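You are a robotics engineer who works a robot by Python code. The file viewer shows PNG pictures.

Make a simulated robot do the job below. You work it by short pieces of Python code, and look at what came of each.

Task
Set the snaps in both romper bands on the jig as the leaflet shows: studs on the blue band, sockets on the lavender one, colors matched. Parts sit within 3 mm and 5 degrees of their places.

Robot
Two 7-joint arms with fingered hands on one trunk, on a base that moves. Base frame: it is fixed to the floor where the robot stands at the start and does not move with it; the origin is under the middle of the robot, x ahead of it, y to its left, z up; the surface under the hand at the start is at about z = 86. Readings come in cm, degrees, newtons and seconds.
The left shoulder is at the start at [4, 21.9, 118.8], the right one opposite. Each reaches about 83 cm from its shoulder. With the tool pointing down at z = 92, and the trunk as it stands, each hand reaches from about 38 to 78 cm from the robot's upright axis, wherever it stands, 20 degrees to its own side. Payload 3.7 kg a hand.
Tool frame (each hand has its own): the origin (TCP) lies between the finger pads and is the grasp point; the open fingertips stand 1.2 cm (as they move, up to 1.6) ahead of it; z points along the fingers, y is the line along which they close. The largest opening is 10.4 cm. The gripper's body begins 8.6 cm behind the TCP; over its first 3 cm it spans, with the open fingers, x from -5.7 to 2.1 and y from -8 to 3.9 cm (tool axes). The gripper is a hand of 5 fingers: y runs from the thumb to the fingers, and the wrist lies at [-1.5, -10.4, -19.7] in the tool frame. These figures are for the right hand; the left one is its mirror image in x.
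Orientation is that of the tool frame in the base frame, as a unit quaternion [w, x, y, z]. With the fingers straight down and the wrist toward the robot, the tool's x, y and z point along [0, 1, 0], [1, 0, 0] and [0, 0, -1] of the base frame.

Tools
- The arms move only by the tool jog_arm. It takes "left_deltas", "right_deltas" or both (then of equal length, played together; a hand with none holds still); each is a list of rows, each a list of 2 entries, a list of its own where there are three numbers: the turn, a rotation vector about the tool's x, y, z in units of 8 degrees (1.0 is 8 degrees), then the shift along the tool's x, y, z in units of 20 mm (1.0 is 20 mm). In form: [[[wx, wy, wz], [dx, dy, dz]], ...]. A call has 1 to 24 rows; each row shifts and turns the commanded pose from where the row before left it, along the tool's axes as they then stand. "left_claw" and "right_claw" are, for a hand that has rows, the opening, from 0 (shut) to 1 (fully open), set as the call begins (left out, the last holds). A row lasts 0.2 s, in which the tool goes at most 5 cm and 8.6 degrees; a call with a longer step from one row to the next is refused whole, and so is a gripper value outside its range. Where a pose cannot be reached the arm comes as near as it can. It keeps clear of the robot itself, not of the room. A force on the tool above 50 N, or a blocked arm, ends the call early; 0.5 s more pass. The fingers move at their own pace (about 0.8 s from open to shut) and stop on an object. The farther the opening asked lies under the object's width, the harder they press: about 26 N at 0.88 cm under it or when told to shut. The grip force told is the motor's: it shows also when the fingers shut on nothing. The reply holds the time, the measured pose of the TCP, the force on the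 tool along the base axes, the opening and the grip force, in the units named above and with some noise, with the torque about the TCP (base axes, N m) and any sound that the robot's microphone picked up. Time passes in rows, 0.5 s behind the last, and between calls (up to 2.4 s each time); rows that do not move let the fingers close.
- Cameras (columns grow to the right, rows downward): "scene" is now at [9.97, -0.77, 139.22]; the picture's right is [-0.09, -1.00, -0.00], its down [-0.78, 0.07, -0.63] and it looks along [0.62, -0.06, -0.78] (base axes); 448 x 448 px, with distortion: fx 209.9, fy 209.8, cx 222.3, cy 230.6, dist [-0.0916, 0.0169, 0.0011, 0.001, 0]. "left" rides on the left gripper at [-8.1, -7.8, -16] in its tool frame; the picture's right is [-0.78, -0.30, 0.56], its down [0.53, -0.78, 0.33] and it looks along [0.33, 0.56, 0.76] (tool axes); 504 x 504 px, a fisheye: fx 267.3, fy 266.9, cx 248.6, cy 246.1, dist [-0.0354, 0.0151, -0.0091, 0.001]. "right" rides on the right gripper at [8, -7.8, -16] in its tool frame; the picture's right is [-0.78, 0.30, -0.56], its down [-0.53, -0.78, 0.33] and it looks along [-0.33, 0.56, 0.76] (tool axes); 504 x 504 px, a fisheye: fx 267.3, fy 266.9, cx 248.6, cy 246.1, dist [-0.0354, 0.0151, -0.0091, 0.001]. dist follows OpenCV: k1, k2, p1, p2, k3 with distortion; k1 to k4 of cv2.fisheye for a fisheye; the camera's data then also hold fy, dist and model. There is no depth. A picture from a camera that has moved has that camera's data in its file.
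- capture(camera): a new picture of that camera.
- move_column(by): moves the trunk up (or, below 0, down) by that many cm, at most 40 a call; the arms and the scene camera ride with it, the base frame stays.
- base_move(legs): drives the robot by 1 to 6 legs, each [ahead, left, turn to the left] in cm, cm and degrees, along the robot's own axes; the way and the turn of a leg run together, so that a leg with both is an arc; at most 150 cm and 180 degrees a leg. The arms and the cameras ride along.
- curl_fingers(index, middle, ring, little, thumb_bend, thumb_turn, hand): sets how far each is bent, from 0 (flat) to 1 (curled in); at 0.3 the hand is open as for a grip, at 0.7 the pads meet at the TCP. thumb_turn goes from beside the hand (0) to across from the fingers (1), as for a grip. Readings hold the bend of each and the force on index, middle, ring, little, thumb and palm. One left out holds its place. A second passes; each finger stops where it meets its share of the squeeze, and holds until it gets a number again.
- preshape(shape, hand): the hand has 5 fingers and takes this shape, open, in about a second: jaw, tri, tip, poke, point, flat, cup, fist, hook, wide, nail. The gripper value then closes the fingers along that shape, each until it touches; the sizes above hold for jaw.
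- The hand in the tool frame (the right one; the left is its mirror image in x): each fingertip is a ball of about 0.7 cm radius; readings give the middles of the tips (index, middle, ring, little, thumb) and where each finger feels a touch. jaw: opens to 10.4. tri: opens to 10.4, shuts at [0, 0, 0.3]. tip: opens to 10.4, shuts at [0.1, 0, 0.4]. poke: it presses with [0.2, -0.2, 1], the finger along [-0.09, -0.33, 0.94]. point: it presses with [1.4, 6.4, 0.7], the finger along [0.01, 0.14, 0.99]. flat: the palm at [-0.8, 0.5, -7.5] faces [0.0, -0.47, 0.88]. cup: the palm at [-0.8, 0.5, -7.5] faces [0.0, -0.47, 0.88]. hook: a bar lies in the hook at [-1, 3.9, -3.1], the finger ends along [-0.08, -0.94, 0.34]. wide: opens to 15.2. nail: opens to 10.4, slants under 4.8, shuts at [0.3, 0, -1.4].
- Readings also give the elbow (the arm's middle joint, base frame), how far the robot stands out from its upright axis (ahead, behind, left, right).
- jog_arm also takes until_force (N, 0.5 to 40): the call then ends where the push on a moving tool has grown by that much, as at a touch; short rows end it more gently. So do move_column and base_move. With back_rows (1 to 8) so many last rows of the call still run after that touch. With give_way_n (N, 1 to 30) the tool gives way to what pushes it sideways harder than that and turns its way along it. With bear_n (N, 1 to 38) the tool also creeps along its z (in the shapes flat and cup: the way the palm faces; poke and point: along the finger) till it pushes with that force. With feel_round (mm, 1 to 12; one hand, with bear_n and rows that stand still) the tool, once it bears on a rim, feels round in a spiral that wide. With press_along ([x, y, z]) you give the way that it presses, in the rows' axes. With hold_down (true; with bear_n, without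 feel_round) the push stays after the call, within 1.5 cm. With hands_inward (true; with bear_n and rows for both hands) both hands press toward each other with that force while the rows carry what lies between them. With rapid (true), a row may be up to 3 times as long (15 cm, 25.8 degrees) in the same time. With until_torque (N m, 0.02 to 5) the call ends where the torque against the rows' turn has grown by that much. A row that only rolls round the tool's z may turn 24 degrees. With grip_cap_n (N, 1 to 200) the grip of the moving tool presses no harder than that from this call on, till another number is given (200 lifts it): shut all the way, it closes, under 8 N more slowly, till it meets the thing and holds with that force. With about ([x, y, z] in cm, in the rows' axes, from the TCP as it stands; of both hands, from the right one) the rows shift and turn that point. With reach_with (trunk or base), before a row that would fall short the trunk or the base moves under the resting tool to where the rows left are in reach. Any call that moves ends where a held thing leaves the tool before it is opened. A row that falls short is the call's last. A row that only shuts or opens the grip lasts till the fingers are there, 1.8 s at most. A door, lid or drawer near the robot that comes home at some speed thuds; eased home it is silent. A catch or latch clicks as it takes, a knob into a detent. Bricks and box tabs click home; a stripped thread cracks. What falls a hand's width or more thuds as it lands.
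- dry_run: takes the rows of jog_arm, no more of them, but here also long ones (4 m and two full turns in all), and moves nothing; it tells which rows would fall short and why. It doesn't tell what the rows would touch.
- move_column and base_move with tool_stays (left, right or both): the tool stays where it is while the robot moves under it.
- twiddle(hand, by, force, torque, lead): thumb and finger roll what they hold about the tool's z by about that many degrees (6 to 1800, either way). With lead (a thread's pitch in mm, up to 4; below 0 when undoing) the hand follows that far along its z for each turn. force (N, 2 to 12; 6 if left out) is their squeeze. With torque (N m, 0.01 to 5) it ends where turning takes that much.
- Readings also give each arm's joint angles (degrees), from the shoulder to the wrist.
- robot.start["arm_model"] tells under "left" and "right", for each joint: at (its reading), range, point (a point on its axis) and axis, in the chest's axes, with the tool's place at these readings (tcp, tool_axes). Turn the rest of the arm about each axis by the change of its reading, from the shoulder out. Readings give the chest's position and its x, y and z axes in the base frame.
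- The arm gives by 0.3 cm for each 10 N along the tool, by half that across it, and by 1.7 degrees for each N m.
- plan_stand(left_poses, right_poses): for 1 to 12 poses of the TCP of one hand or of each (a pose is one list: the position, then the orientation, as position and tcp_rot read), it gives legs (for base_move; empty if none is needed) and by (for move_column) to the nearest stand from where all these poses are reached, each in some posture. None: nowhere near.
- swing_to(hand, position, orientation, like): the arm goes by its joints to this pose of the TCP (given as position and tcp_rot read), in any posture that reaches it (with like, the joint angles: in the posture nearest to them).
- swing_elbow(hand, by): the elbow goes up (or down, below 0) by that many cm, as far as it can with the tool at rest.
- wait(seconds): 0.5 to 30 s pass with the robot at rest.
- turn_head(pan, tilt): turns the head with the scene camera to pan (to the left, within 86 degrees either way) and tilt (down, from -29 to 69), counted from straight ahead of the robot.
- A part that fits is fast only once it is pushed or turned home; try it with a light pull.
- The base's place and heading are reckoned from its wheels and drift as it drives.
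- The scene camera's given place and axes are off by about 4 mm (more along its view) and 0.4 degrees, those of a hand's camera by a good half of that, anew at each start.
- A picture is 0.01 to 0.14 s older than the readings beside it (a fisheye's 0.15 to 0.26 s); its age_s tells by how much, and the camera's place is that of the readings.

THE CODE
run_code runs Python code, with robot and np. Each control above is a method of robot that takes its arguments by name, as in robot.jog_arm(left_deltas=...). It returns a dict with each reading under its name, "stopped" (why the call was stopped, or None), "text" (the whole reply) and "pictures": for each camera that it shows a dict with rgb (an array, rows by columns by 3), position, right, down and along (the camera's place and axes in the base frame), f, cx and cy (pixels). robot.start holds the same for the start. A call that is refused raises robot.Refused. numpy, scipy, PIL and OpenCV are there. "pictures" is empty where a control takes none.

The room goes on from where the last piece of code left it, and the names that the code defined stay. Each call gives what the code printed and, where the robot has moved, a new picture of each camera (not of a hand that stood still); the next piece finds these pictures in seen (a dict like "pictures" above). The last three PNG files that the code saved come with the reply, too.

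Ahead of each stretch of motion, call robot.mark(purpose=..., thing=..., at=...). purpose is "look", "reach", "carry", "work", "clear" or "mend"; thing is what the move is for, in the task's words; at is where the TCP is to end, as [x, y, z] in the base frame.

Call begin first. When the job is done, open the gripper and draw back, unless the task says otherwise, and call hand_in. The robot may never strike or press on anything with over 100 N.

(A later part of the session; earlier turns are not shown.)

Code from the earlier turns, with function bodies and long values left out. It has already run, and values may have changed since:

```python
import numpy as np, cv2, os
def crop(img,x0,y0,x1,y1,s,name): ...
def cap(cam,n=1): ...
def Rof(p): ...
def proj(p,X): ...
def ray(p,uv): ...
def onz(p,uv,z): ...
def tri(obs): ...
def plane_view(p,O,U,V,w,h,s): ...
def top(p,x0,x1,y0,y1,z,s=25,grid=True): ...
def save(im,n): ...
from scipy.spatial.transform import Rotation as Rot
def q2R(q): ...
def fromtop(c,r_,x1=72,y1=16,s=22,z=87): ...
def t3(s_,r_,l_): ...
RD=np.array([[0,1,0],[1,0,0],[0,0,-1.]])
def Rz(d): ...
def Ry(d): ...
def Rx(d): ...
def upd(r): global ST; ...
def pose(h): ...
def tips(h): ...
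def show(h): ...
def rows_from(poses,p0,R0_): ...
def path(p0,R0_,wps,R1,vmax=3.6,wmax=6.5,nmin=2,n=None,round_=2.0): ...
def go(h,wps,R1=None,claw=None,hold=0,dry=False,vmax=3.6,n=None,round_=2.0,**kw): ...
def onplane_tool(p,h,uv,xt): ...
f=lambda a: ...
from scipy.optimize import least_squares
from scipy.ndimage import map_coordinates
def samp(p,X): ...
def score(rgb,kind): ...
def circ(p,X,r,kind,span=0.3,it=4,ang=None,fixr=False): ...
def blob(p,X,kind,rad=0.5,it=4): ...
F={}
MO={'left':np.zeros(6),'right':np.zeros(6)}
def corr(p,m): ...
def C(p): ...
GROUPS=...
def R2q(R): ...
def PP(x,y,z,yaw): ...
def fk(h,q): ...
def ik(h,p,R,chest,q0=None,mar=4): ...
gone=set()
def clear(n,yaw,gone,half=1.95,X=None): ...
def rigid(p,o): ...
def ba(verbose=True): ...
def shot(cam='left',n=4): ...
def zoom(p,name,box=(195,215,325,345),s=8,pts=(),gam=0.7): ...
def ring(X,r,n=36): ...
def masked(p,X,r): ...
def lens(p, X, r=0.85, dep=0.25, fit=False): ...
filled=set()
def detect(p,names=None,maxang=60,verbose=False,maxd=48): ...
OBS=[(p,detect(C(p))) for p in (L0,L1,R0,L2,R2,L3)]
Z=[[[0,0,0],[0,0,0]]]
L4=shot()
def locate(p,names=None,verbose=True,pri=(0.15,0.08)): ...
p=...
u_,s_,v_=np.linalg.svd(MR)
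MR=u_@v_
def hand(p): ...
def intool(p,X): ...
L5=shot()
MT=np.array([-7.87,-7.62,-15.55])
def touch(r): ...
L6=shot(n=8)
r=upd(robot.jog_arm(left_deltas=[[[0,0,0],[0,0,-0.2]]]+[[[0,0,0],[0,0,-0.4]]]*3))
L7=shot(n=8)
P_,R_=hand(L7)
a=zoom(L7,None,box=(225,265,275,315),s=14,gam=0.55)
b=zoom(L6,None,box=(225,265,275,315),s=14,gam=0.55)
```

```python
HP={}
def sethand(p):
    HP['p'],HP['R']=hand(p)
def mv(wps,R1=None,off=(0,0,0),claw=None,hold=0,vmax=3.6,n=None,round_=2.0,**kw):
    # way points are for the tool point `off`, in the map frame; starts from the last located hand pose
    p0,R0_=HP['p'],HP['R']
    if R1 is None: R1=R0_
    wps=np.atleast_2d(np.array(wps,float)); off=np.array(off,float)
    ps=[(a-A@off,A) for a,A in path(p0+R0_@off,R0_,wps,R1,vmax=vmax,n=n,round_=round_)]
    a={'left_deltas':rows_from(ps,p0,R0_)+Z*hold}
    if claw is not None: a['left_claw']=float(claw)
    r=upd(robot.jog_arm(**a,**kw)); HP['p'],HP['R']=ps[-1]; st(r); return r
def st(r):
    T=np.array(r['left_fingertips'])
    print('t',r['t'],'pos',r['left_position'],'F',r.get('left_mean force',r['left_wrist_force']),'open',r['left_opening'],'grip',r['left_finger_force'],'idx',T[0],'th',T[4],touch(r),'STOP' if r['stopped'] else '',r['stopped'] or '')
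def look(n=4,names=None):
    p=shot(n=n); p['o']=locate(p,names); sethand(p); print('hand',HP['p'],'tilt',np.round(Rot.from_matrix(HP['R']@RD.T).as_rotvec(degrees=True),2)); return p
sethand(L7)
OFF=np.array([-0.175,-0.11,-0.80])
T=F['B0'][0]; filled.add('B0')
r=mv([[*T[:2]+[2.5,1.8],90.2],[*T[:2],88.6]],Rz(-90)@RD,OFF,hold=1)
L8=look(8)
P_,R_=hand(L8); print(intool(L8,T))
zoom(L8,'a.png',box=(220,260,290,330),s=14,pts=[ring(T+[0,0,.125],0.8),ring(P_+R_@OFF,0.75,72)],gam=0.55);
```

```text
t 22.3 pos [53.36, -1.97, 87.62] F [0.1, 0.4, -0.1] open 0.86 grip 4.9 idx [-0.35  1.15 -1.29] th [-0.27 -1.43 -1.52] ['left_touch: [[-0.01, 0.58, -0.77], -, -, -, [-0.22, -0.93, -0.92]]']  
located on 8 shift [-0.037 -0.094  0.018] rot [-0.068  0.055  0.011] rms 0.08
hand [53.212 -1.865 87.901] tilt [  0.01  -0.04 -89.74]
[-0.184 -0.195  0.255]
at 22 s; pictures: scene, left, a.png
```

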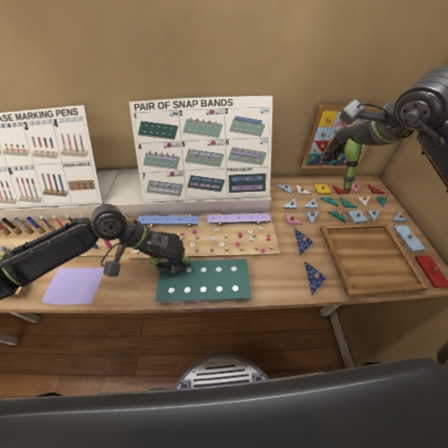

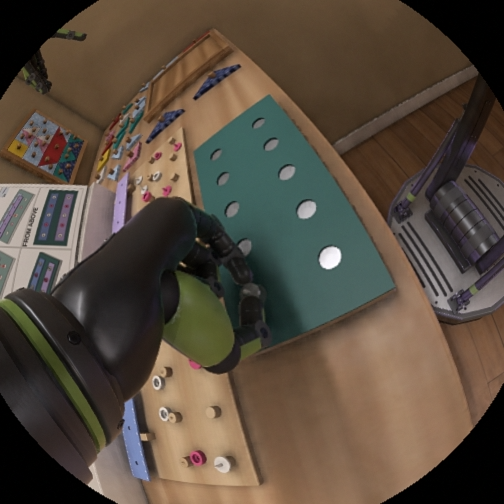

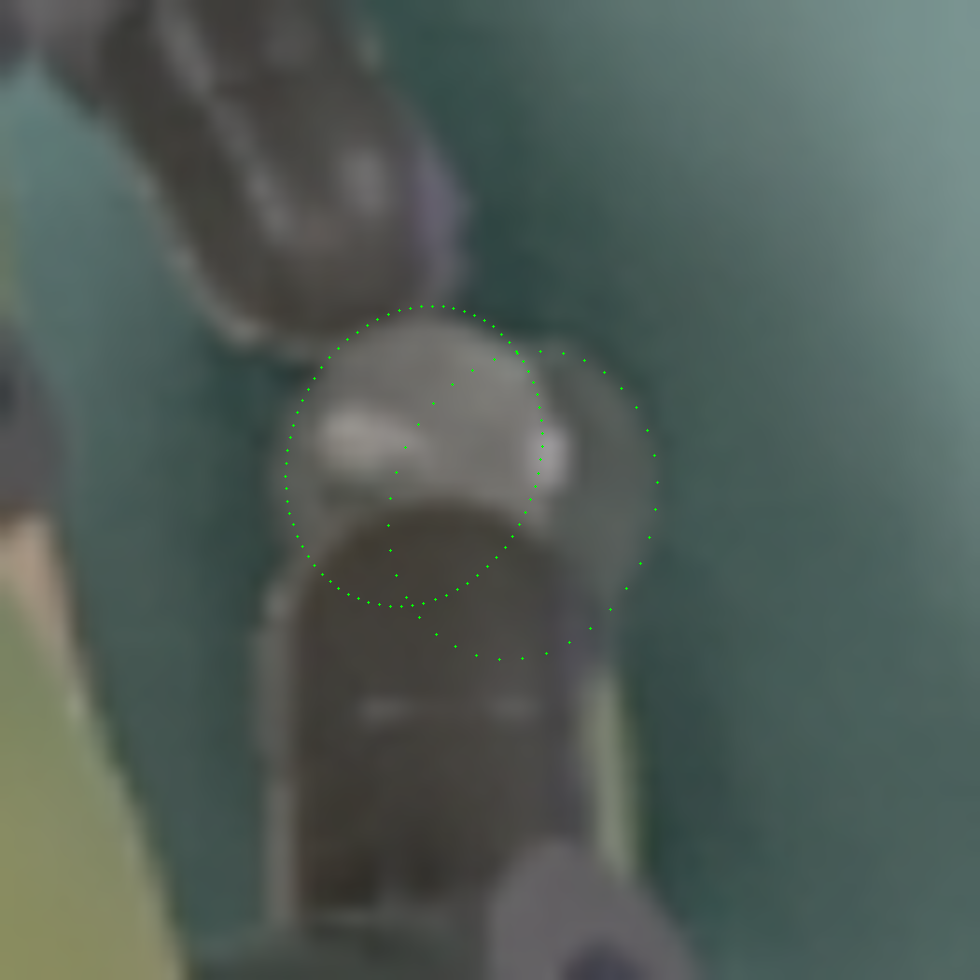

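```python
def sil(c,r,h,P_,R_,p,n=72):
    # silhouette of an upright cylinder (tool frame centre c), as pixel points with normals
    q=C(p); a=np.linspace(0,2*np.pi,n,endpoint=False); D=np.stack([np.cos(a),np.sin(a),0*a],1)
    v=np.array(c)-MT; sgn=np.sign(D[:,:2]@v[:2])   # far side shows the top edge, near side the bottom edge
    Xs=np.array(c)+r*D+np.outer(-sgn*h/2,[0,0,1])
    uv=proj(q,P_+Xs@R_.T); uv2=proj(q,P_+(Xs+0.02*np.stack([-D[:,1],D[:,0],0*a],1))@R_.T)
    t=uv2-uv; t/=np.linalg.norm(t,axis=1,keepdims=True); nn=np.stack([t[:,1],-t[:,0]],1)
    uc=proj(q,P_+R_@np.array(c))[0]; nn*=np.sign(((uv-uc)*nn).sum(1))[:,None]
    return uv,nn,np.degrees(a)
def fitheld(p,c,r,h,kind,name='a.png',extra=(),arcs=((-35,45),(105,215)),span=2.5):
    P_,R_=hand(p); c=np.array(c,float); im=p['f32']
    S=np.sqrt(np.maximum(im[...,0],1)) if kind=='white' else (im[...,0]-im[...,1])
    for it in range(3):
        uv,nn,a=sil(c,r,h,P_,R_,p); m=np.zeros(len(a),bool)
        for lo,hi in arcs: m|=((a-lo)%360<=hi-lo)
        tt=np.linspace(-span,span,41); pts=uv[:,None,:]+nn[:,None,:]*tt[None,:,None]
        s=map_coordinates(S,[pts[...,1],pts[...,0]],order=3); g=-np.gradient(s,axis=1)
        gm=g.max(1,keepdims=True); w=np.clip(g-0.6*gm,0,None); d=(w*tt).sum(1)/np.maximum(w.sum(1),1e-9)
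        E=uv+nn*d[:,None]; W=np.clip(gm[:,0]/np.median(gm[m]),0,1)*m
        def rs(x):
            u2,n2,_=sil(c+[x[0],x[1],0],r+x[2],h,P_,R_,p); return np.r_[W*((E-u2)*n2).sum(1),x[2]*30]
        f=least_squares(rs,np.zeros(3),loss='cauchy',f_scale=0.3); c[:2]+=f.x[:2]
    print('held',c,'dr',round(f.x[2],3),'res',round(float(np.median(np.abs(f.fun[:-1][m]))),2))
    if name:
        box=(222,262,286,326); s=14; big=zoom(p,None,box=box,s=s,gam=0.55,pts=extra)
        for u in sil(c,r,h,P_,R_,p)[0]: cv2.circle(big,tuple(int(round(x)) for x in (u-box[:2]+0.5)*s-0.5),1,(255,255,0),-1)
        for u in E[m]: cv2.circle(big,tuple(int(round(x)) for x in (u-box[:2]+0.5)*s-0.5),2,(255,0,0),-1)
        save(big,name)
    return c
OFF=fitheld(L8,[-0.176,-0.18,-0.8],0.75,0.25,'white',name='b.png')
r=mv([[*T[:2],T[2]+0.2]],None,OFF,n=4,until_force=2)
L9=look(8); print(intool(L9,T))
c=fitheld(L9,OFF,0.75,0.25,'white',extra=[ring(T+[0,0,.125],0.8)])
```

```text
held [-0.168 -0.219 -0.8  ] dr 0.008 res 0.16
t 23.7 pos [53.27, -1.91, 86.93] F [0.3, -0.1, 0.0] open 0.91 grip 4.8 idx [-0.46  1.07 -1.37] th [-0.27 -1.43 -1.52] ['left_touch: [[0.02, 0.55, -0.8], -, -, -, [-0.29, -0.92, -0.83]]'] STOP stopped in row 4 (left hand): the force on the tool changed by as much as was asked; the commanded pose now lies on the row's line, as far along as the tool got
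located on 7 shift [ 0.066 -0.12   0.03 ] rot [-0.075  0.06  -0.025] rms 0.15
hand [53.245 -1.934 87.326] tilt [ -0.    -0.18 -89.7 ]
[-0.215 -0.264 -0.321]
held [-0.172 -0.234 -0.8  ] dr 0.009 res 0.18
at 24 s; pictures: scene, left, b.png, a.png
```

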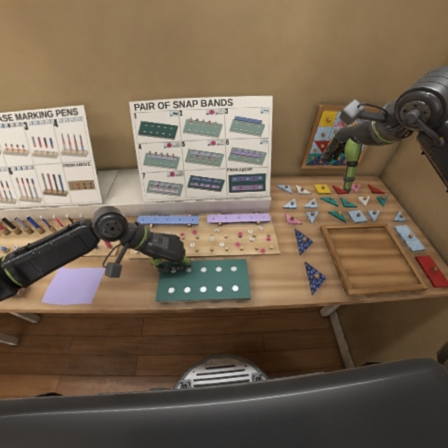

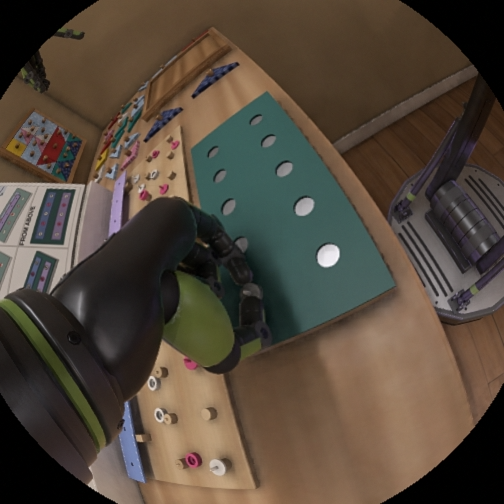

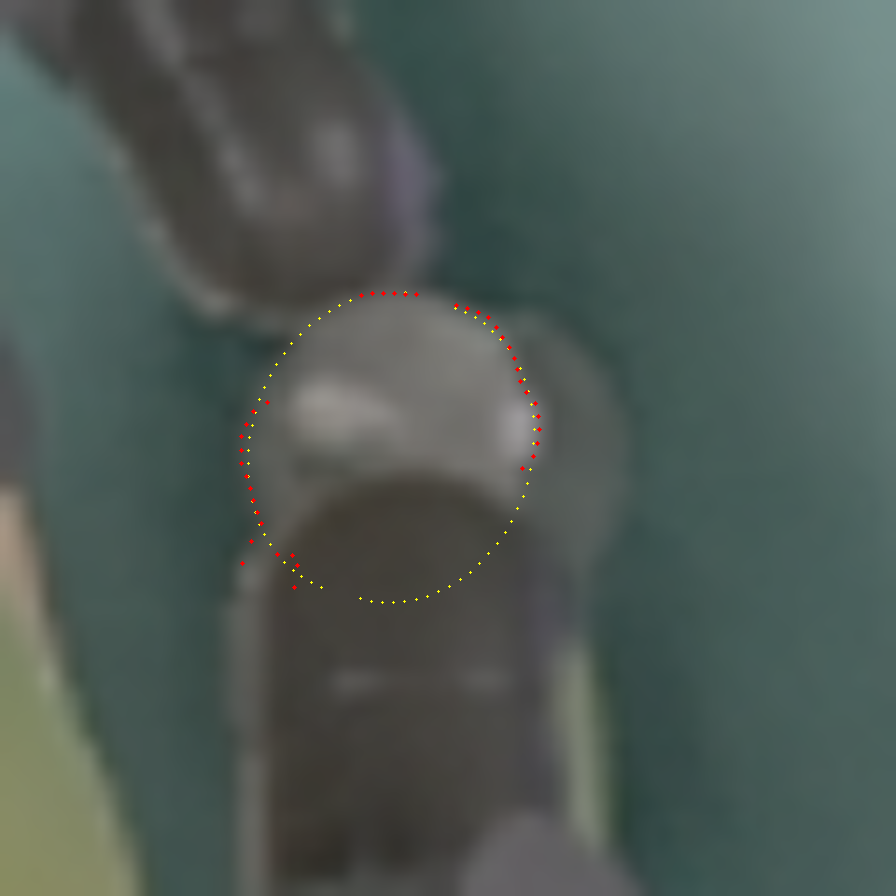

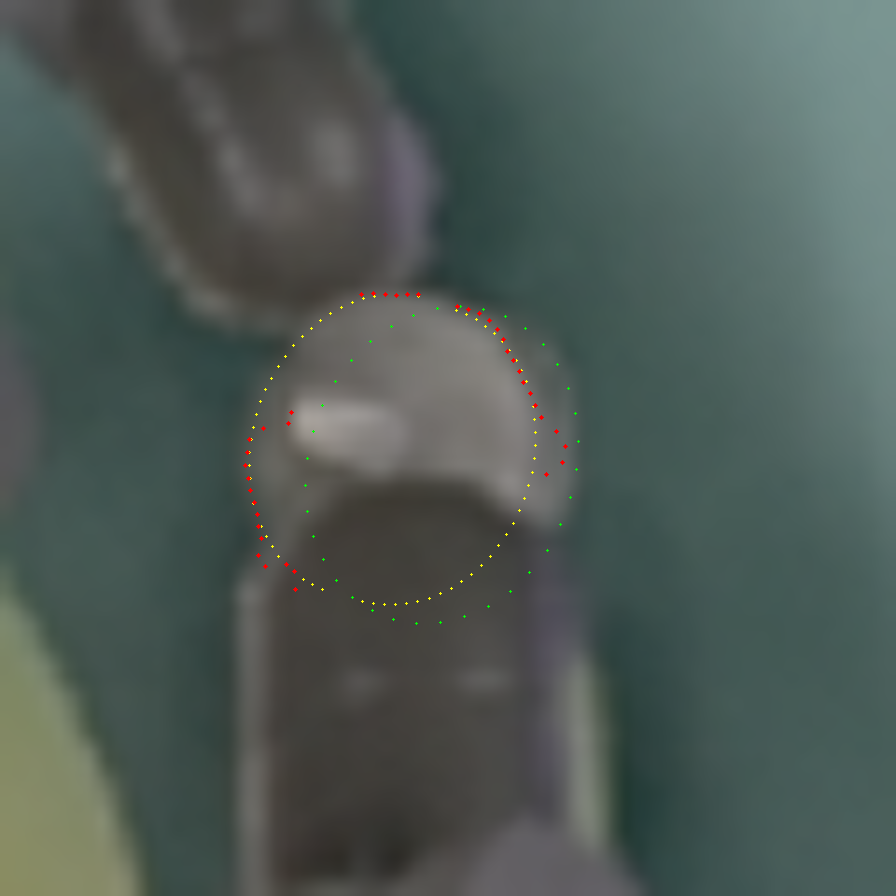

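```python
OFF=c
r=mv([[*T[:2],T[2]+0.36]],None,OFF,n=2)
p=look(6); print(intool(p,T)-OFF)
robot.mark(purpose='clear',thing='white cap',at=[53.2,-1.9,89.5])
r=upd(robot.jog_arm(left_deltas=Z*2,left_claw=0.22)); st(r)
L10=look(6)
zoom(L10,'a.png',box=(222,262,286,326),s=14,pts=[ring(T+[0,0,.125],0.8)],gam=0.55);
```

```text
t 24.1 pos [53.26, -1.91, 86.92] F [0.2, -0.2, 2.1] open 0.91 grip 4.8 idx [-0.46  1.07 -1.37] th [-0.27 -1.43 -1.52] ['left_touch: [[-0.07, 0.76, -0.81], -, -, -, [-0.22, -0.82, -0.74]]']  
located on 7 shift [ 0.058 -0.144  0.037] rot [-0.091  0.065 -0.016] rms 0.14
hand [53.224 -1.95  87.324] tilt [  0.01  -0.24 -89.73]
[-0.023 -0.045  0.477]
t 25.6 pos [53.45, -1.97, 86.91] F [-0.01, -0.3, 1.68] open 2.21 grip 0.0 idx [-0.3   1.64 -1.47] th [-0.21 -1.71 -1.55] []  
located on 6 shift [ 0.041 -0.169  0.068] rot [-0.109  0.014 -0.007] rms 0.1
hand [53.225 -1.874 87.237] tilt [ -0.11   0.03 -89.76]
at 26 s; pictures: scene, left, a.png
```

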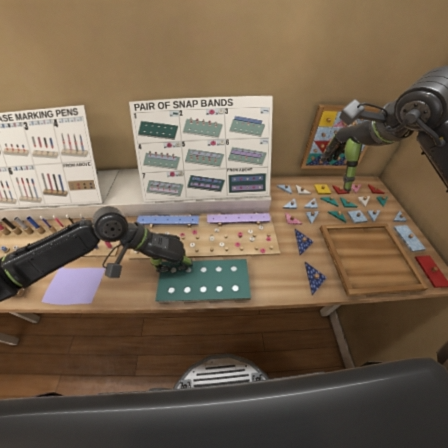

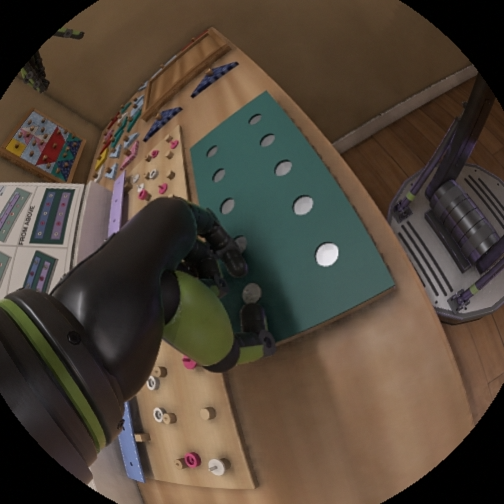

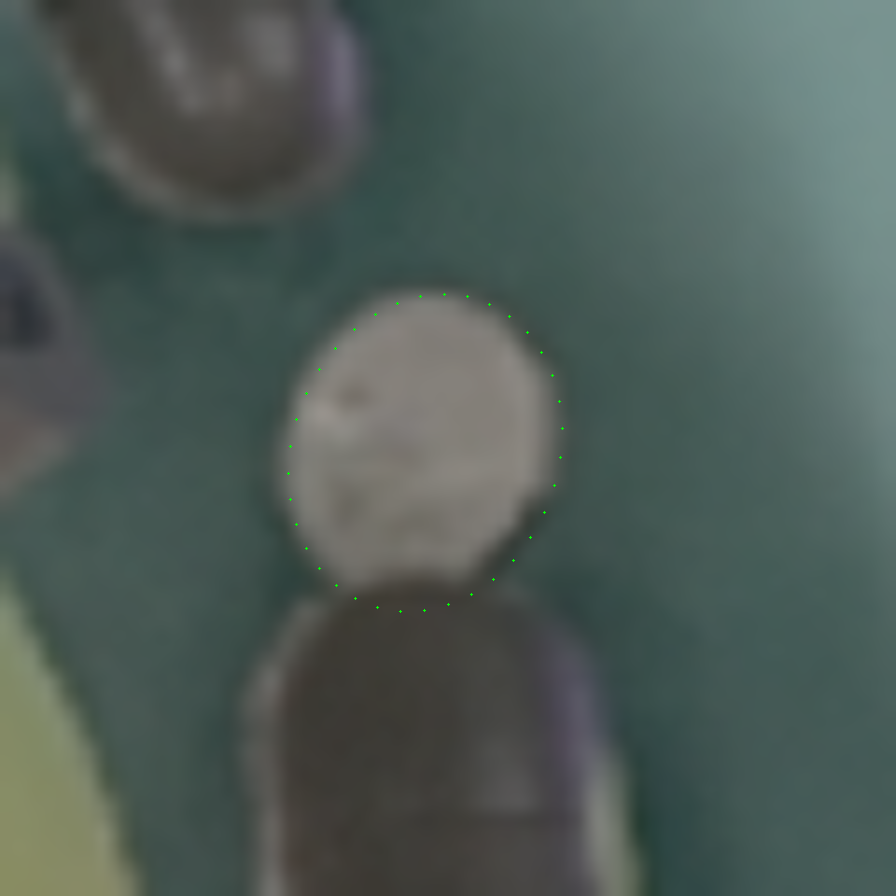

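```python
G=np.array([-0.16,-0.12,-0.86])   # where a part's rim sits in the open pinch
def approach(n,yaw,what,claw=0.235,up=1.3,zc=90.6,G=G):
    X=F[n][0]; R1=Rz(yaw)@RD; s=HP['p']+HP['R']@G
    robot.mark(purpose='reach',thing=what,at=[float(x) for x in X-R1@G])
    mv([[s[0],s[1],zc],[X[0],X[1],zc],[X[0],X[1],X[2]+up]],R1,G,claw=claw,round_=1.3,hold=1)
    p=look(6); print('part in tool',intool(p,X)); return p
L11=approach('cp1',-90,'pink cap',up=1.5)
a=zoom(L11,None,box=(225,250,305,330),s=9,pts=[ring(F['cp1'][0],0.75)])
def zat(p,X,half=20,s=16,pts=(),gam=0.8):
    u=np.round(proj(C(p),X)[0]).astype(int); u=np.clip(u,half,504-half)
    return zoom(p,None,box=(u[0]-half,u[1]-half,u[0]+half,u[1]+half),s=s,pts=pts,gam=gam)
b=zat(L11,T,20,18,pts=[ring(T+[0,0,.125],0.8),T+np.outer(np.arange(0.125,1.2,0.25),[0,0,1])])
save(np.hstack([a,b]),'a.png')
```

```text
t 27.1 pos [60.25, 0.85, 88.31] F [0.5, -0.5, 0.3] open 2.45 grip 0.1 idx [-0.21  2.07 -1.29] th [-0.17 -1.98 -1.48] []  
located on 12 shift [ 0.049 -0.065 -0.102] rot [ 0.058  0.052 -0.166] rms 0.15
hand [60.125  0.778 88.649] tilt [  0.3   -0.04 -90.22]
part in tool [-0.089 -0.032  0.704]
at 27 s; pictures: scene, left, a.png
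```

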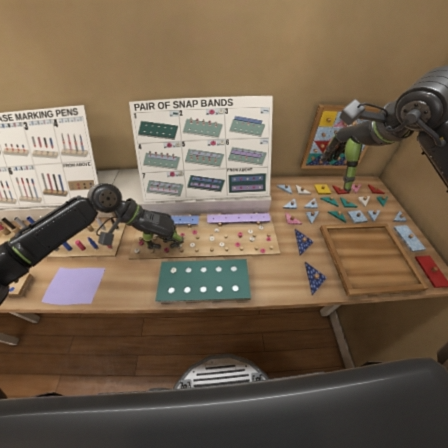

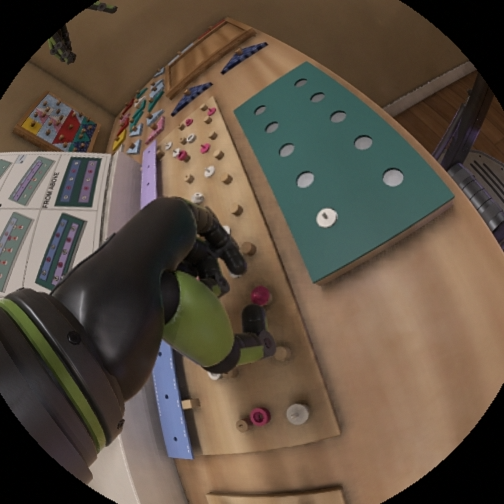

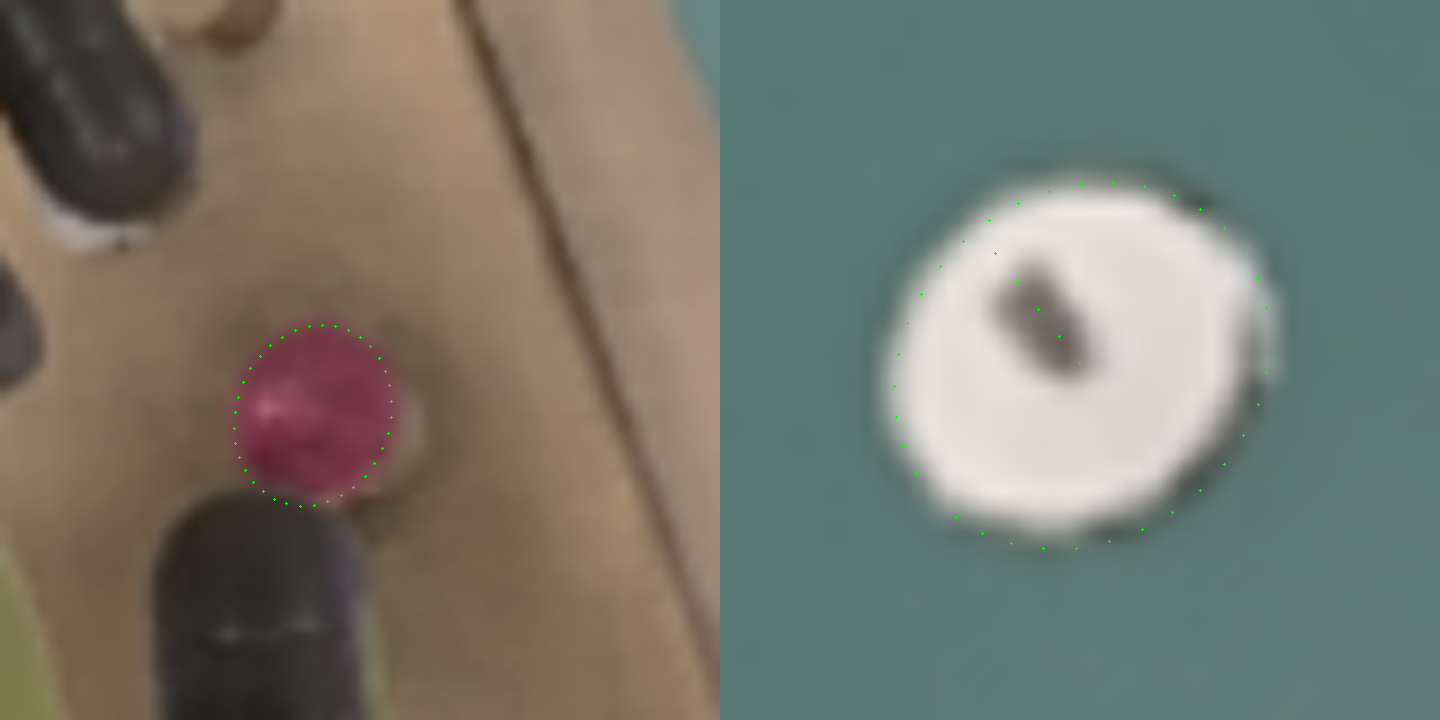

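```python
def ba(verbose=True):
    names=[n for n in F if sum(n in o for p,o in OBS)>=1]; ix={n:i for i,n in enumerate(names)}
    no=len(OBS); x0=np.r_[MO['left'],MO['right'],np.concatenate([p.get('dp',np.zeros(6)) for p,o in OBS]),np.concatenate([F[n][0] for n in names])]
    X0=np.array([F[n][0] for n in names]); lo=np.array([2 if p.get('loose',1)>1 else 1 for p,o in OBS])[:,None]
    I=[[ix[n] for n in o if n in ix] for p,o in OBS]; U_=[np.array([o[n] for n in o if n in ix]) for p,o in OBS]
    di=[ix[n] for n in GROUPS[0]]; zd=X0[di,2].mean()
    def res(x):
        m={'left':x[:6],'right':x[6:12]}; dp=x[12:12+6*no].reshape(no,6); X=x[12+6*no:].reshape(-1,3)
        r=[x[:12]/np.tile([.2,.2,.25,.25,.25,.25],2),(dp/lo/np.array([.09,.09,.09,.09,.09,.09])).ravel(),((X-X0)/3).ravel(),[(X[di,2].mean()-zd)/0.005]]
        for k,(p,o) in enumerate(OBS):
            e=(proj(corr(p,m[p['cam']]+dp[k]),X[I[k]])-U_[k]).ravel()/0.12
            r.append(np.sign(e)*np.sqrt(4*np.log1p(e*e/4)))
        for g in GROUPS:
            z=np.array([X[ix[n],2] for n in g if n in ix])
            if len(z): r.append((z-z.mean())/(0.01 if g is GROUPS[0] else 0.03))
        return np.concatenate(r)
    f=least_squares(res,x0,x_scale=0.1,max_nfev=12); x=f.x
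    MO['left']=x[:6]; MO['right']=x[6:12]
    for k,(p,o) in enumerate(OBS): p['dp']=x[12+6*k:18+6*k]
    for n in names: F[n][0]=x[12+6*no:].reshape(-1,3)[ix[n]].copy()
    if verbose:
        print('cost',round(2*f.cost),len(f.fun)-len(x)); print('L',MO['left'])
        print('rms',[round(float(np.sqrt(np.mean([(proj(C(p),F[n][0])[0]-o[n])**2 for n in o if n in ix]))),2) for p,o in OBS])
gone.discard('cw2'); o5=locate(L5); gone.add('cw2')
OBS+=[(L5,o5),(L8,L8['o']),(L9,L9['o']),(L11,L11['o'])]
ba()
for p,o in OBS[-4:]:
    print(p['dp']); print({n:tuple(np.round(proj(C(p),F[n][0])[0]-o[n],2).tolist()) for n in o})
for n in GROUPS[0]+['cw2','cp1','cw1']: print(n,F[n][0])
print('cap on tray in tool',intool(L5,F['cw2'][0]),'hand on jig',hand(L9)[0])
sethand(L11); print(intool(L11,F['cp1'][0]))
```

```text
located on 6 shift [-0.046 -0.009 -0.116] rot [-0.009  0.054 -0.038] rms 0.04
cost 96 359
L [ 0.014 -0.071  0.103 -0.041  0.093  0.214]
rms [0.09, 0.06, 0.07, 0.06, 0.03, 0.05, 0.03, 0.03, 0.07, 0.08]
[0.092 0.035 0.023 0.001 0.051 0.017]
{'F0': (0.04, -0.02), 'hb0': (0.01, -0.04), 'B1': (0.02, 0.05), 'F1': (0.0, -0.04), 'B2': (-0.02, 0.03), 'cw3': (-0.03, 0.01)}
[ 0.004 -0.055 -0.032 -0.033  0.01   0.021]
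{'F0': (-0.0, -0.04), 'F1': (-0.0, 0.03), 'F2': (-0.01, 0.02), 'B3': (0.07, -0.08), 'F3': (-0.03, -0.01), 'B4': (-0.0, 0.01), 'F4': (-0.01, 0.04), 'cw1': (-0.01, 0.03)}
[-0.092 -0.028  0.01  -0.049  0.027 -0.01 ]
{'F0': (-0.06, 0.01), 'F1': (-0.05, -0.06), 'F2': (0.07, -0.08), 'B3': (-0.01, 0.16), 'F3': (-0.04, 0.06), 'F4': (0.12, -0.06), 'cw1': (0.02, 0.03)}
[ 0.01   0.034  0.078  0.063  0.008 -0.121]
{'F0': (-0.03, -0.02), 'hb0': (0.03, 0.02), 'B1': (0.01, -0.03), 'F1': (-0.0, 0.03), 'hb1': (0.06, 0.05), 'B2': (0.05, 0.0), 'F2': (-0.01, -0.03), 'F3': (0.06, -0.02), 'F4': (-0.02, 0.02), 'cw1': (-0.14, 0.1), 'cw4': (-0.1, -0.01), 'kp1': (0.08, -0.28)}
B0 [53.047 -1.627 87.65 ]
B1 [52.823 -5.802 87.653]
B2 [52.613 -9.977 87.651]
B3 [ 52.374 -14.132  87.656]
B4 [ 52.157 -18.295  87.652]
F0 [47.279 -1.327 87.647]
F1 [47.061 -5.502 87.65 ]
F2 [46.848 -9.675 87.649]
F3 [ 46.632 -13.84   87.653]
F4 [ 46.414 -18.     87.654]
cw2 [61.893  5.1   87.241]
cp1 [60.057  0.849 87.953]
cw1 [60.518  9.793 87.978]
cap on tray in tool [-0.139 -0.104 -0.855] hand on jig [53.273 -1.894 87.318]
[-0.1   -0.039  0.692]
at 27 s; pictures: none, as the robot has not moved
```

```python
X=F['cp1'][0]; G=np.array([-0.18,-0.10,-0.86])
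r=mv([X],Rz(-90)@RD,G,n=4,hold=1)
p=look(6); print(intool(p,X))
zoom(p,'a.png',box=(222,255,292,325),s=13,pts=[ring(X,0.75)],gam=0.55);
```

```text
t 28.2 pos [60.35, 0.6, 86.77] F [0.1, -0.2, -0.1] open 2.45 grip 0.0 idx [-0.21  2.07 -1.29] th [-0.17 -1.98 -1.48] []  
located on 12 shift [-0.028  0.036  0.274] rot [ 0.002 -0.091  0.073] rms 0.08
hand [60.242  0.609 87.234] tilt [  0.01  -0.35 -89.84]
[-0.182 -0.237 -0.72 ]
at 28 s; pictures: scene, left, a.png
```

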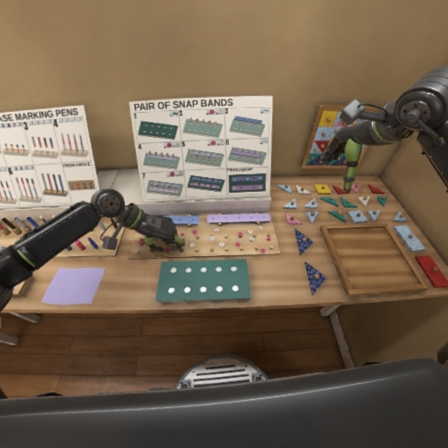

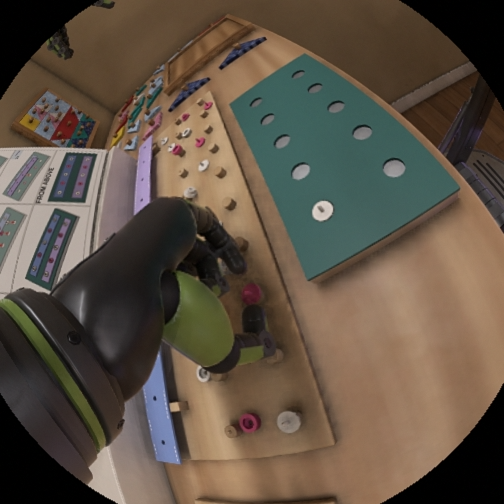

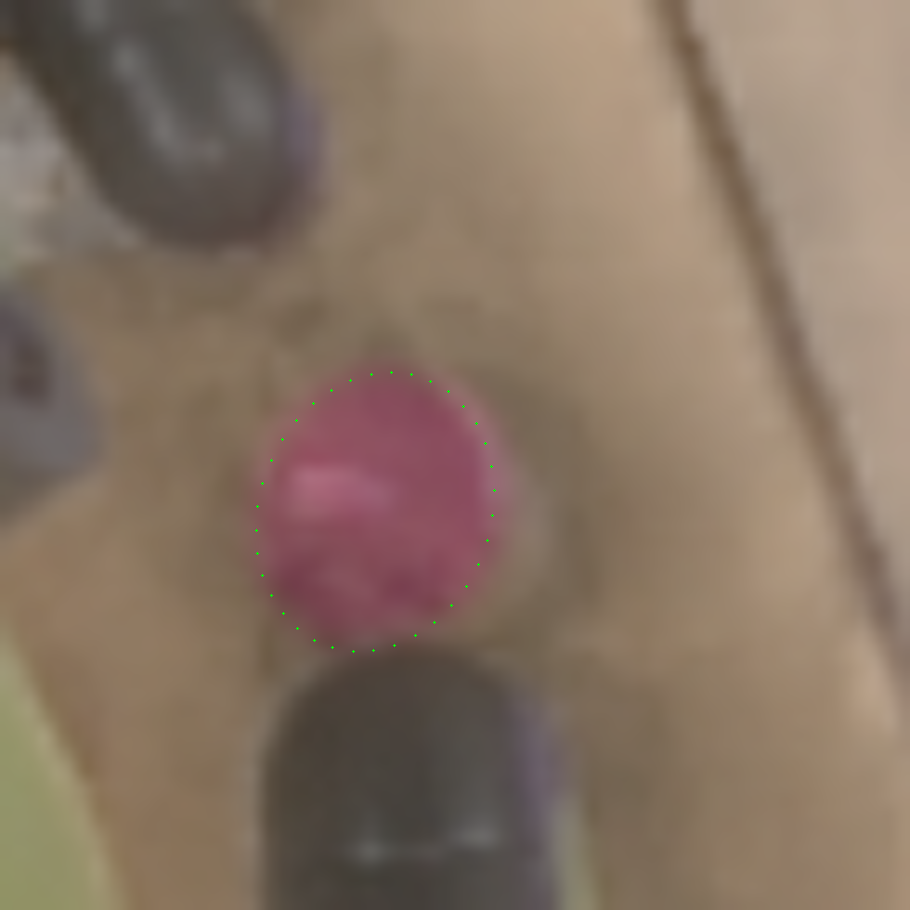

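```python
r=mv([X],None,G,n=1,hold=1)
p=look(6); e=intool(p,X)-G; print(e)
if abs(e[2])<0.08 and abs(e[0])<0.12 and abs(e[1])<0.2:
    r=upd(robot.jog_arm(left_deltas=Z*2,left_claw=0.0,grip_cap_n=5)); st(r)
    gone.add('cp1'); p=look(6); print(intool(p,X))
    OFF=fitheld(p,[-0.18,-0.18,intool(p,X)[2]],0.75,0.25,'pink',extra=[ring(X,0.75)])
```

```text
t 28.7 pos [60.28, 0.7, 86.58] F [0.7, 0.4, 1.1] open 2.45 grip 0.1 idx [-0.21  2.07 -1.29] th [-0.17 -1.98 -1.48] []  
located on 11 shift [ 0.005 -0.073  0.053] rot [-0.026 -0.016  0.075] rms 0.11
hand [60.22   0.738 87.01 ] tilt [  0.03  -0.35 -89.83]
[ 0.021 -0.008 -0.084]
at 29 s; pictures: scene
```

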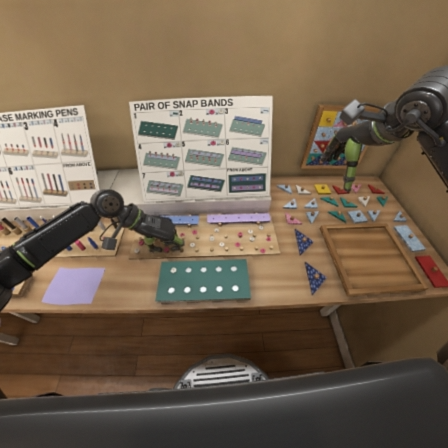

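```python
r=upd(robot.jog_arm(left_deltas=Z*2,left_claw=0.0,grip_cap_n=5)); st(r)
gone.add('cp1'); p=look(6); print(intool(p,X))
OFF=fitheld(p,[-0.18,-0.18,intool(p,X)[2]],0.75,0.25,'pink',extra=[ring(X,0.75)])
```

```text
t 30.0 pos [60.24, 0.7, 86.7] F [0.06, 0.2, 0.43] open 0.93 grip 4.9 idx [-0.31  1.04 -1.26] th [-0.34 -1.39 -1.52] ['left_touch: [[-0.25, 0.67, -1.39], -, -, -, [-0.19, -0.9, -1.13]]']  
located on 10 shift [ 0.019  0.022 -0.082] rot [0.012 0.062 0.096] rms 0.1
hand [60.225  0.78  86.932] tilt [  0.01  -0.38 -89.84]
[-0.163 -0.065 -1.021]
held [-0.126 -0.104 -1.021] dr -0.033 res 0.09
at 30 s; pictures: scene, left, a.png
```

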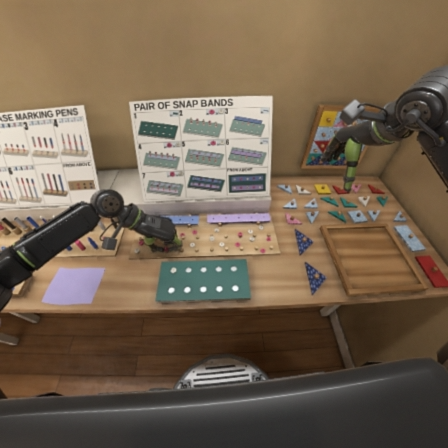

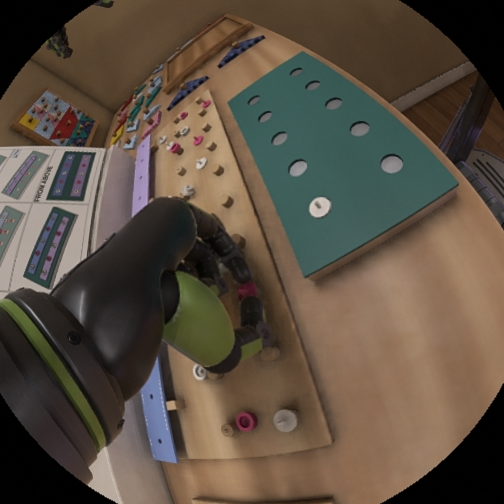

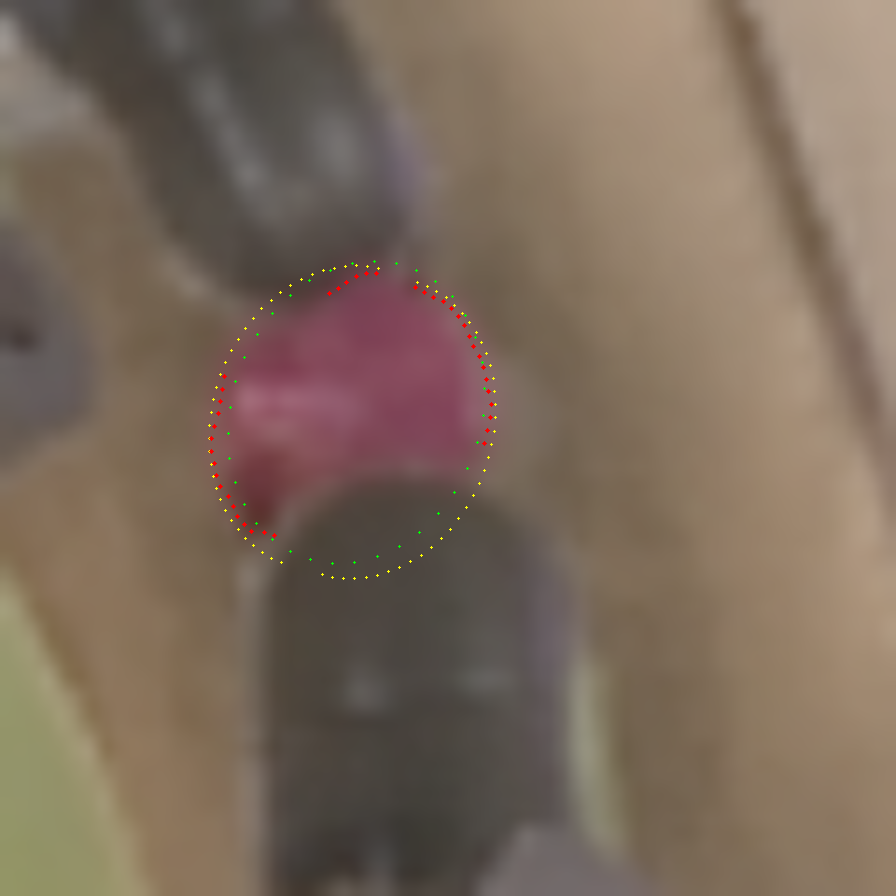

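```python
def carry(n,OFF,what,yaw=-90,up=0.95,zc=90.4,T=None):
    T=F[n][0] if T is None else T; s=HP['p']+HP['R']@OFF; R1=Rz(yaw)@RD
    robot.mark(purpose='carry',thing=what,at=[float(x) for x in T+[0,0,0.3]-R1@OFF])
    filled.add(n)
    p0,R0_=HP['p'],HP['R']
    # a straight, gentle lift flows into the carry
    lift=[(p0+[0,0,d],R0_) for d in (0.3,0.9)]
    ps=lift+[(a-A@OFF,A) for a,A in path(s+[0,0,0.9],R0_,[[s[0],s[1],max(zc,s[2]+2.2)],[T[0],T[1],zc],[T[0],T[1],T[2]+up]],R1,vmax=3.0,round_=1.3)]
    r=upd(robot.jog_arm(left_deltas=rows_from(ps,p0,R0_)+Z)); HP['p'],HP['R']=ps[-1]; st(r)
    p=look(8); print('target in tool',intool(p,T)); return p
T=F['B1'][0]
p=carry('B1',OFF,'pink cap',up=1.1)
OFF=fitheld(p,OFF,0.75,0.25,'pink',extra=[ring(T+[0,0,.125],0.8)])
```

```text
t 32.1 pos [53.04, -6.09, 87.32] F [-0.7, -0.3, -0.2] open 0.66 grip 4.5 idx [-0.35  0.91 -1.34] th [-0.22 -1.44 -1.46] ['left_touch: [[-0.2, 0.39, -1.21], -, -, -, [-0.09, -0.92, -0.75]]']  
located on 6 shift [-0.04  -0.086  0.162] rot [ 0.018  0.011 -0.031] rms 0.06
hand [53.013 -6.063 87.728] tilt [ -0.23   0.3  -89.86]
target in tool [-0.189 -0.261  0.077]
held [-0.014 -0.349 -1.021] dr 0.02 res 0.16
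at 32 s; pictures: scene, left, a.png
```

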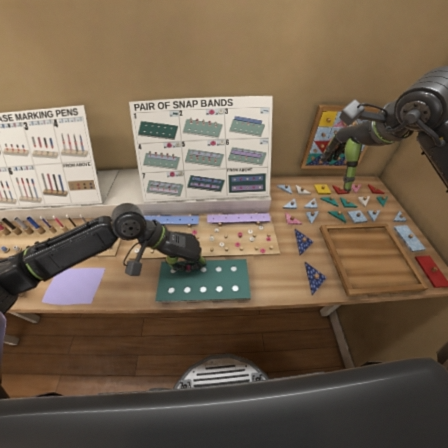

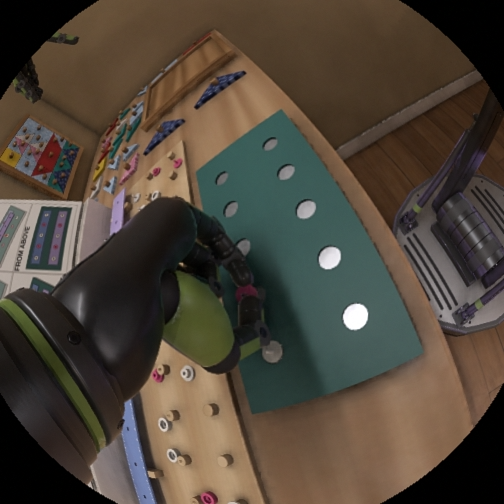

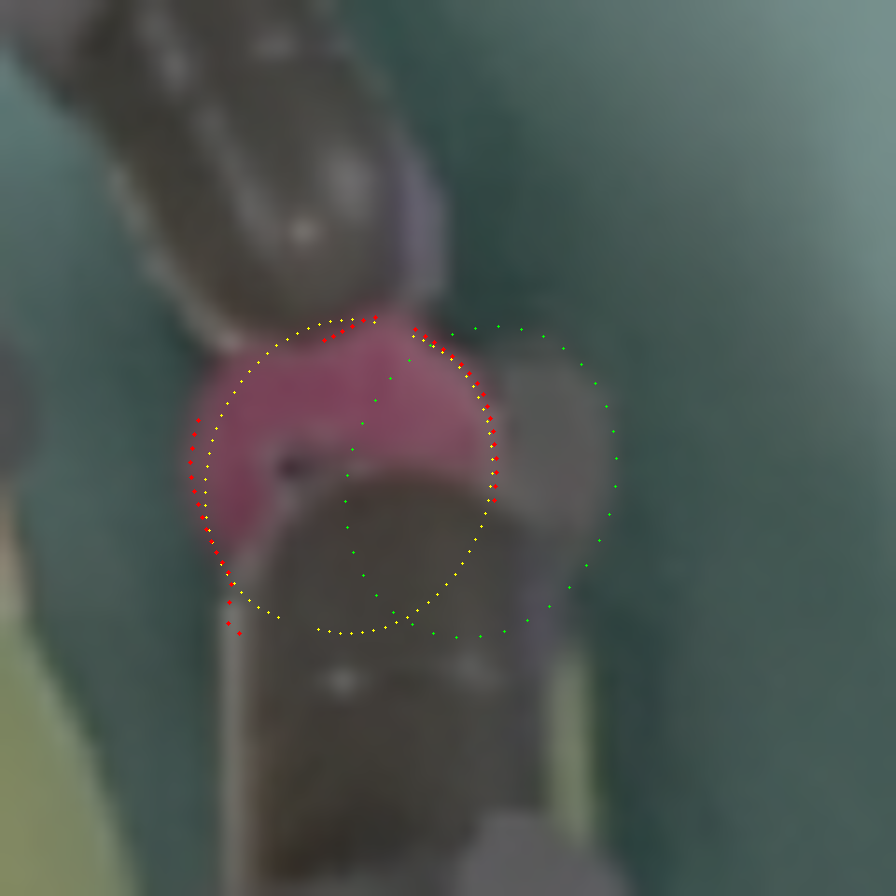

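```python
def silT(c,tl,r,h,P_,R_,p,n=72):
    q=C(p); A=Rot.from_rotvec([tl[0],tl[1],0],degrees=True).as_matrix()
    a=np.linspace(0,2*np.pi,n,endpoint=False); D=np.stack([np.cos(a),np.sin(a),0*a],1)@A.T; T_=np.stack([-np.sin(a),np.cos(a),0*a],1)@A.T
    v=np.array(c)-MT; sgn=np.tanh(30*(D@v)/np.linalg.norm(v))
    Xs=np.array(c)+r*D+np.outer(-sgn*h/2,A[:,2])
    uv=proj(q,P_+Xs@R_.T); t=proj(q,P_+(Xs+0.02*T_)@R_.T)-uv; t/=np.linalg.norm(t,axis=1,keepdims=True); nn=np.stack([t[:,1],-t[:,0]],1)
    uc=proj(q,P_+R_@np.array(c))[0]; nn*=np.sign(((uv-uc)*nn).sum(1))[:,None]
    return uv,nn,np.degrees(a),A
BOX=(222,262,286,326)
def unz(a,box=BOX,s=14): return (np.array(a,float)+0.5)/s-0.5+box[:2]
def fitT(p,c,tl,r,h,kind,tip=None,tiph=0.85,name='a.png',extra=(),arcs=((-20,55),(115,200)),span=2.5,tsd=10,dr=0.0):
    P_,R_=hand(p); c=np.array(c,float); tl=np.array(tl,float); tl0=tl.copy(); im=p['f32']
    S=np.sqrt(np.maximum(im[...,0],1)) if kind=='white' else (im[...,0]-im[...,1])
    for it in range(4):
        uv,nn,a,A=silT(c,tl,r+dr,h,P_,R_,p); m=np.zeros(len(a),bool)
        for lo,hi in arcs: m|=((a-lo)%360<=hi-lo)
        tt=np.linspace(-span,span,41); pts=uv[:,None,:]+nn[:,None,:]*tt[None,:,None]
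        s=map_coordinates(S,[pts[...,1],pts[...,0]],order=3); g=-np.gradient(s,axis=1)
        gm=g.max(1,keepdims=True); w=np.clip(g-0.6*gm,0,None); d=(w*tt).sum(1)/np.maximum(w.sum(1),1e-9)
        E=uv+nn*d[:,None]; W=np.clip(gm[:,0]/np.median(gm[m]),0,1)*m
        def rs(x):
            cc=c+[x[0],x[1],0]; u2,n2,_,A=silT(cc,tl+x[2:4]*50,r+dr+x[4],h,P_,R_,p)
            o=[W*((E-u2)*n2).sum(1),(tl+x[2:4]*50-tl0)/tsd*0.5,[x[4]*30]]
            if tip is not None: o.append(1.5*(proj(C(p),P_+R_@(cc-A[:,2]*tiph))[0]-tip))
            return np.concatenate(o)
        f=least_squares(rs,np.zeros(5),loss='soft_l1',f_scale=0.3); c[:2]+=f.x[:2]; tl+=f.x[2:4]*50
    print('held',c,'tilt',tl,'dr',round(f.x[4],3),'res',round(float(np.median(np.abs(f.fun[:len(m)][m]))),2))
    if name:
        s=14; big=zoom(p,None,box=BOX,s=s,gam=0.55,pts=extra); uv,_,_,A=silT(c,tl,r,h,P_,R_,p)
        ax=proj(C(p),P_+(c-np.outer(np.linspace(h/2,tiph,5),A[:,2]))@R_.T)
        for u in np.r_[uv,ax]: cv2.circle(big,tuple(int(round(x)) for x in (u-BOX[:2]+0.5)*s-0.5),1,(255,255,0),-1)
        for u in E[m]: cv2.circle(big,tuple(int(round(x)) for x in (u-BOX[:2]+0.5)*s-0.5),2,(255,0,0),-1)
        save(big,name)
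    return c,tl
print(Rot.from_rotvec([-20,0,0],degrees=True).apply([0,0,-1]))
OFF,tl=fitT(p,[-0.05,-0.25,-0.98],[-20,0],0.75,0.25,'pink',tip=unz((290,468)),arcs=((-10,65),(120,195)))
```

```text
[ 0.    -0.342 -0.94 ]
held [-0.003 -0.265 -0.98 ] tilt [-18.943  10.355] dr -0.014 res 0.07
at 32 s; pictures: a.png
```

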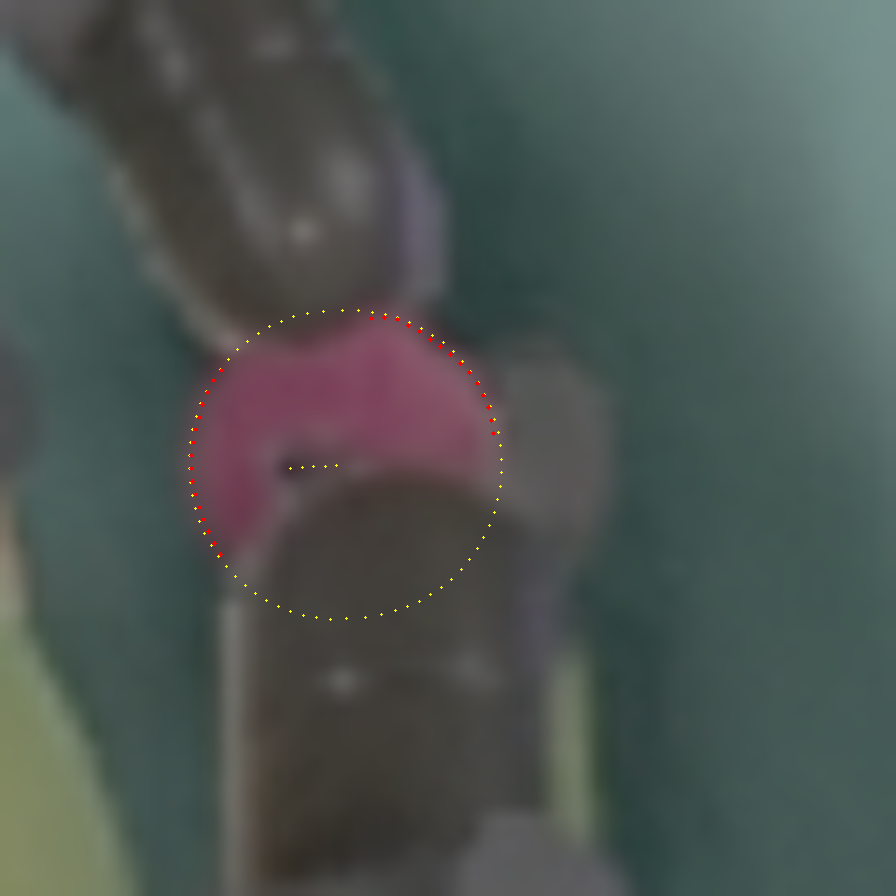

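```python
r=mv([[*T[:2],87.38+0.98]],None,OFF,n=2,hold=1)
p=look(8); 
OFF,tl=fitT(p,OFF,tl,0.75,0.25,'pink',tip=unz((290,468)),arcs=((-10,65),(120,195)),extra=[ring(T+[0,0,.125],0.8)])
print(intool(p,T)-OFF)
```

```text
t 32.8 pos [52.91, -5.95, 86.99] F [0.4, -0.9, 0.9] open 0.64 grip 5.1 idx [-0.35  0.91 -1.34] th [-0.31 -1.38 -1.42] ['left_touch: [[-0.21, 0.37, -1.21], -, -, -, [-0.04, -0.84, -0.77]]']  
located on 5 shift [ 0.161 -0.109  0.071] rot [-0.007  0.011  0.039] rms 0.05
hand [52.895 -5.98  87.409] tilt [ -0.32   0.29 -89.83]
held [-0.034 -0.304 -0.98 ] tilt [-16.844   8.954] dr -0.02 res 0.1
[-0.039  0.126  0.737]
at 33 s; pictures: scene, left, a.png
```

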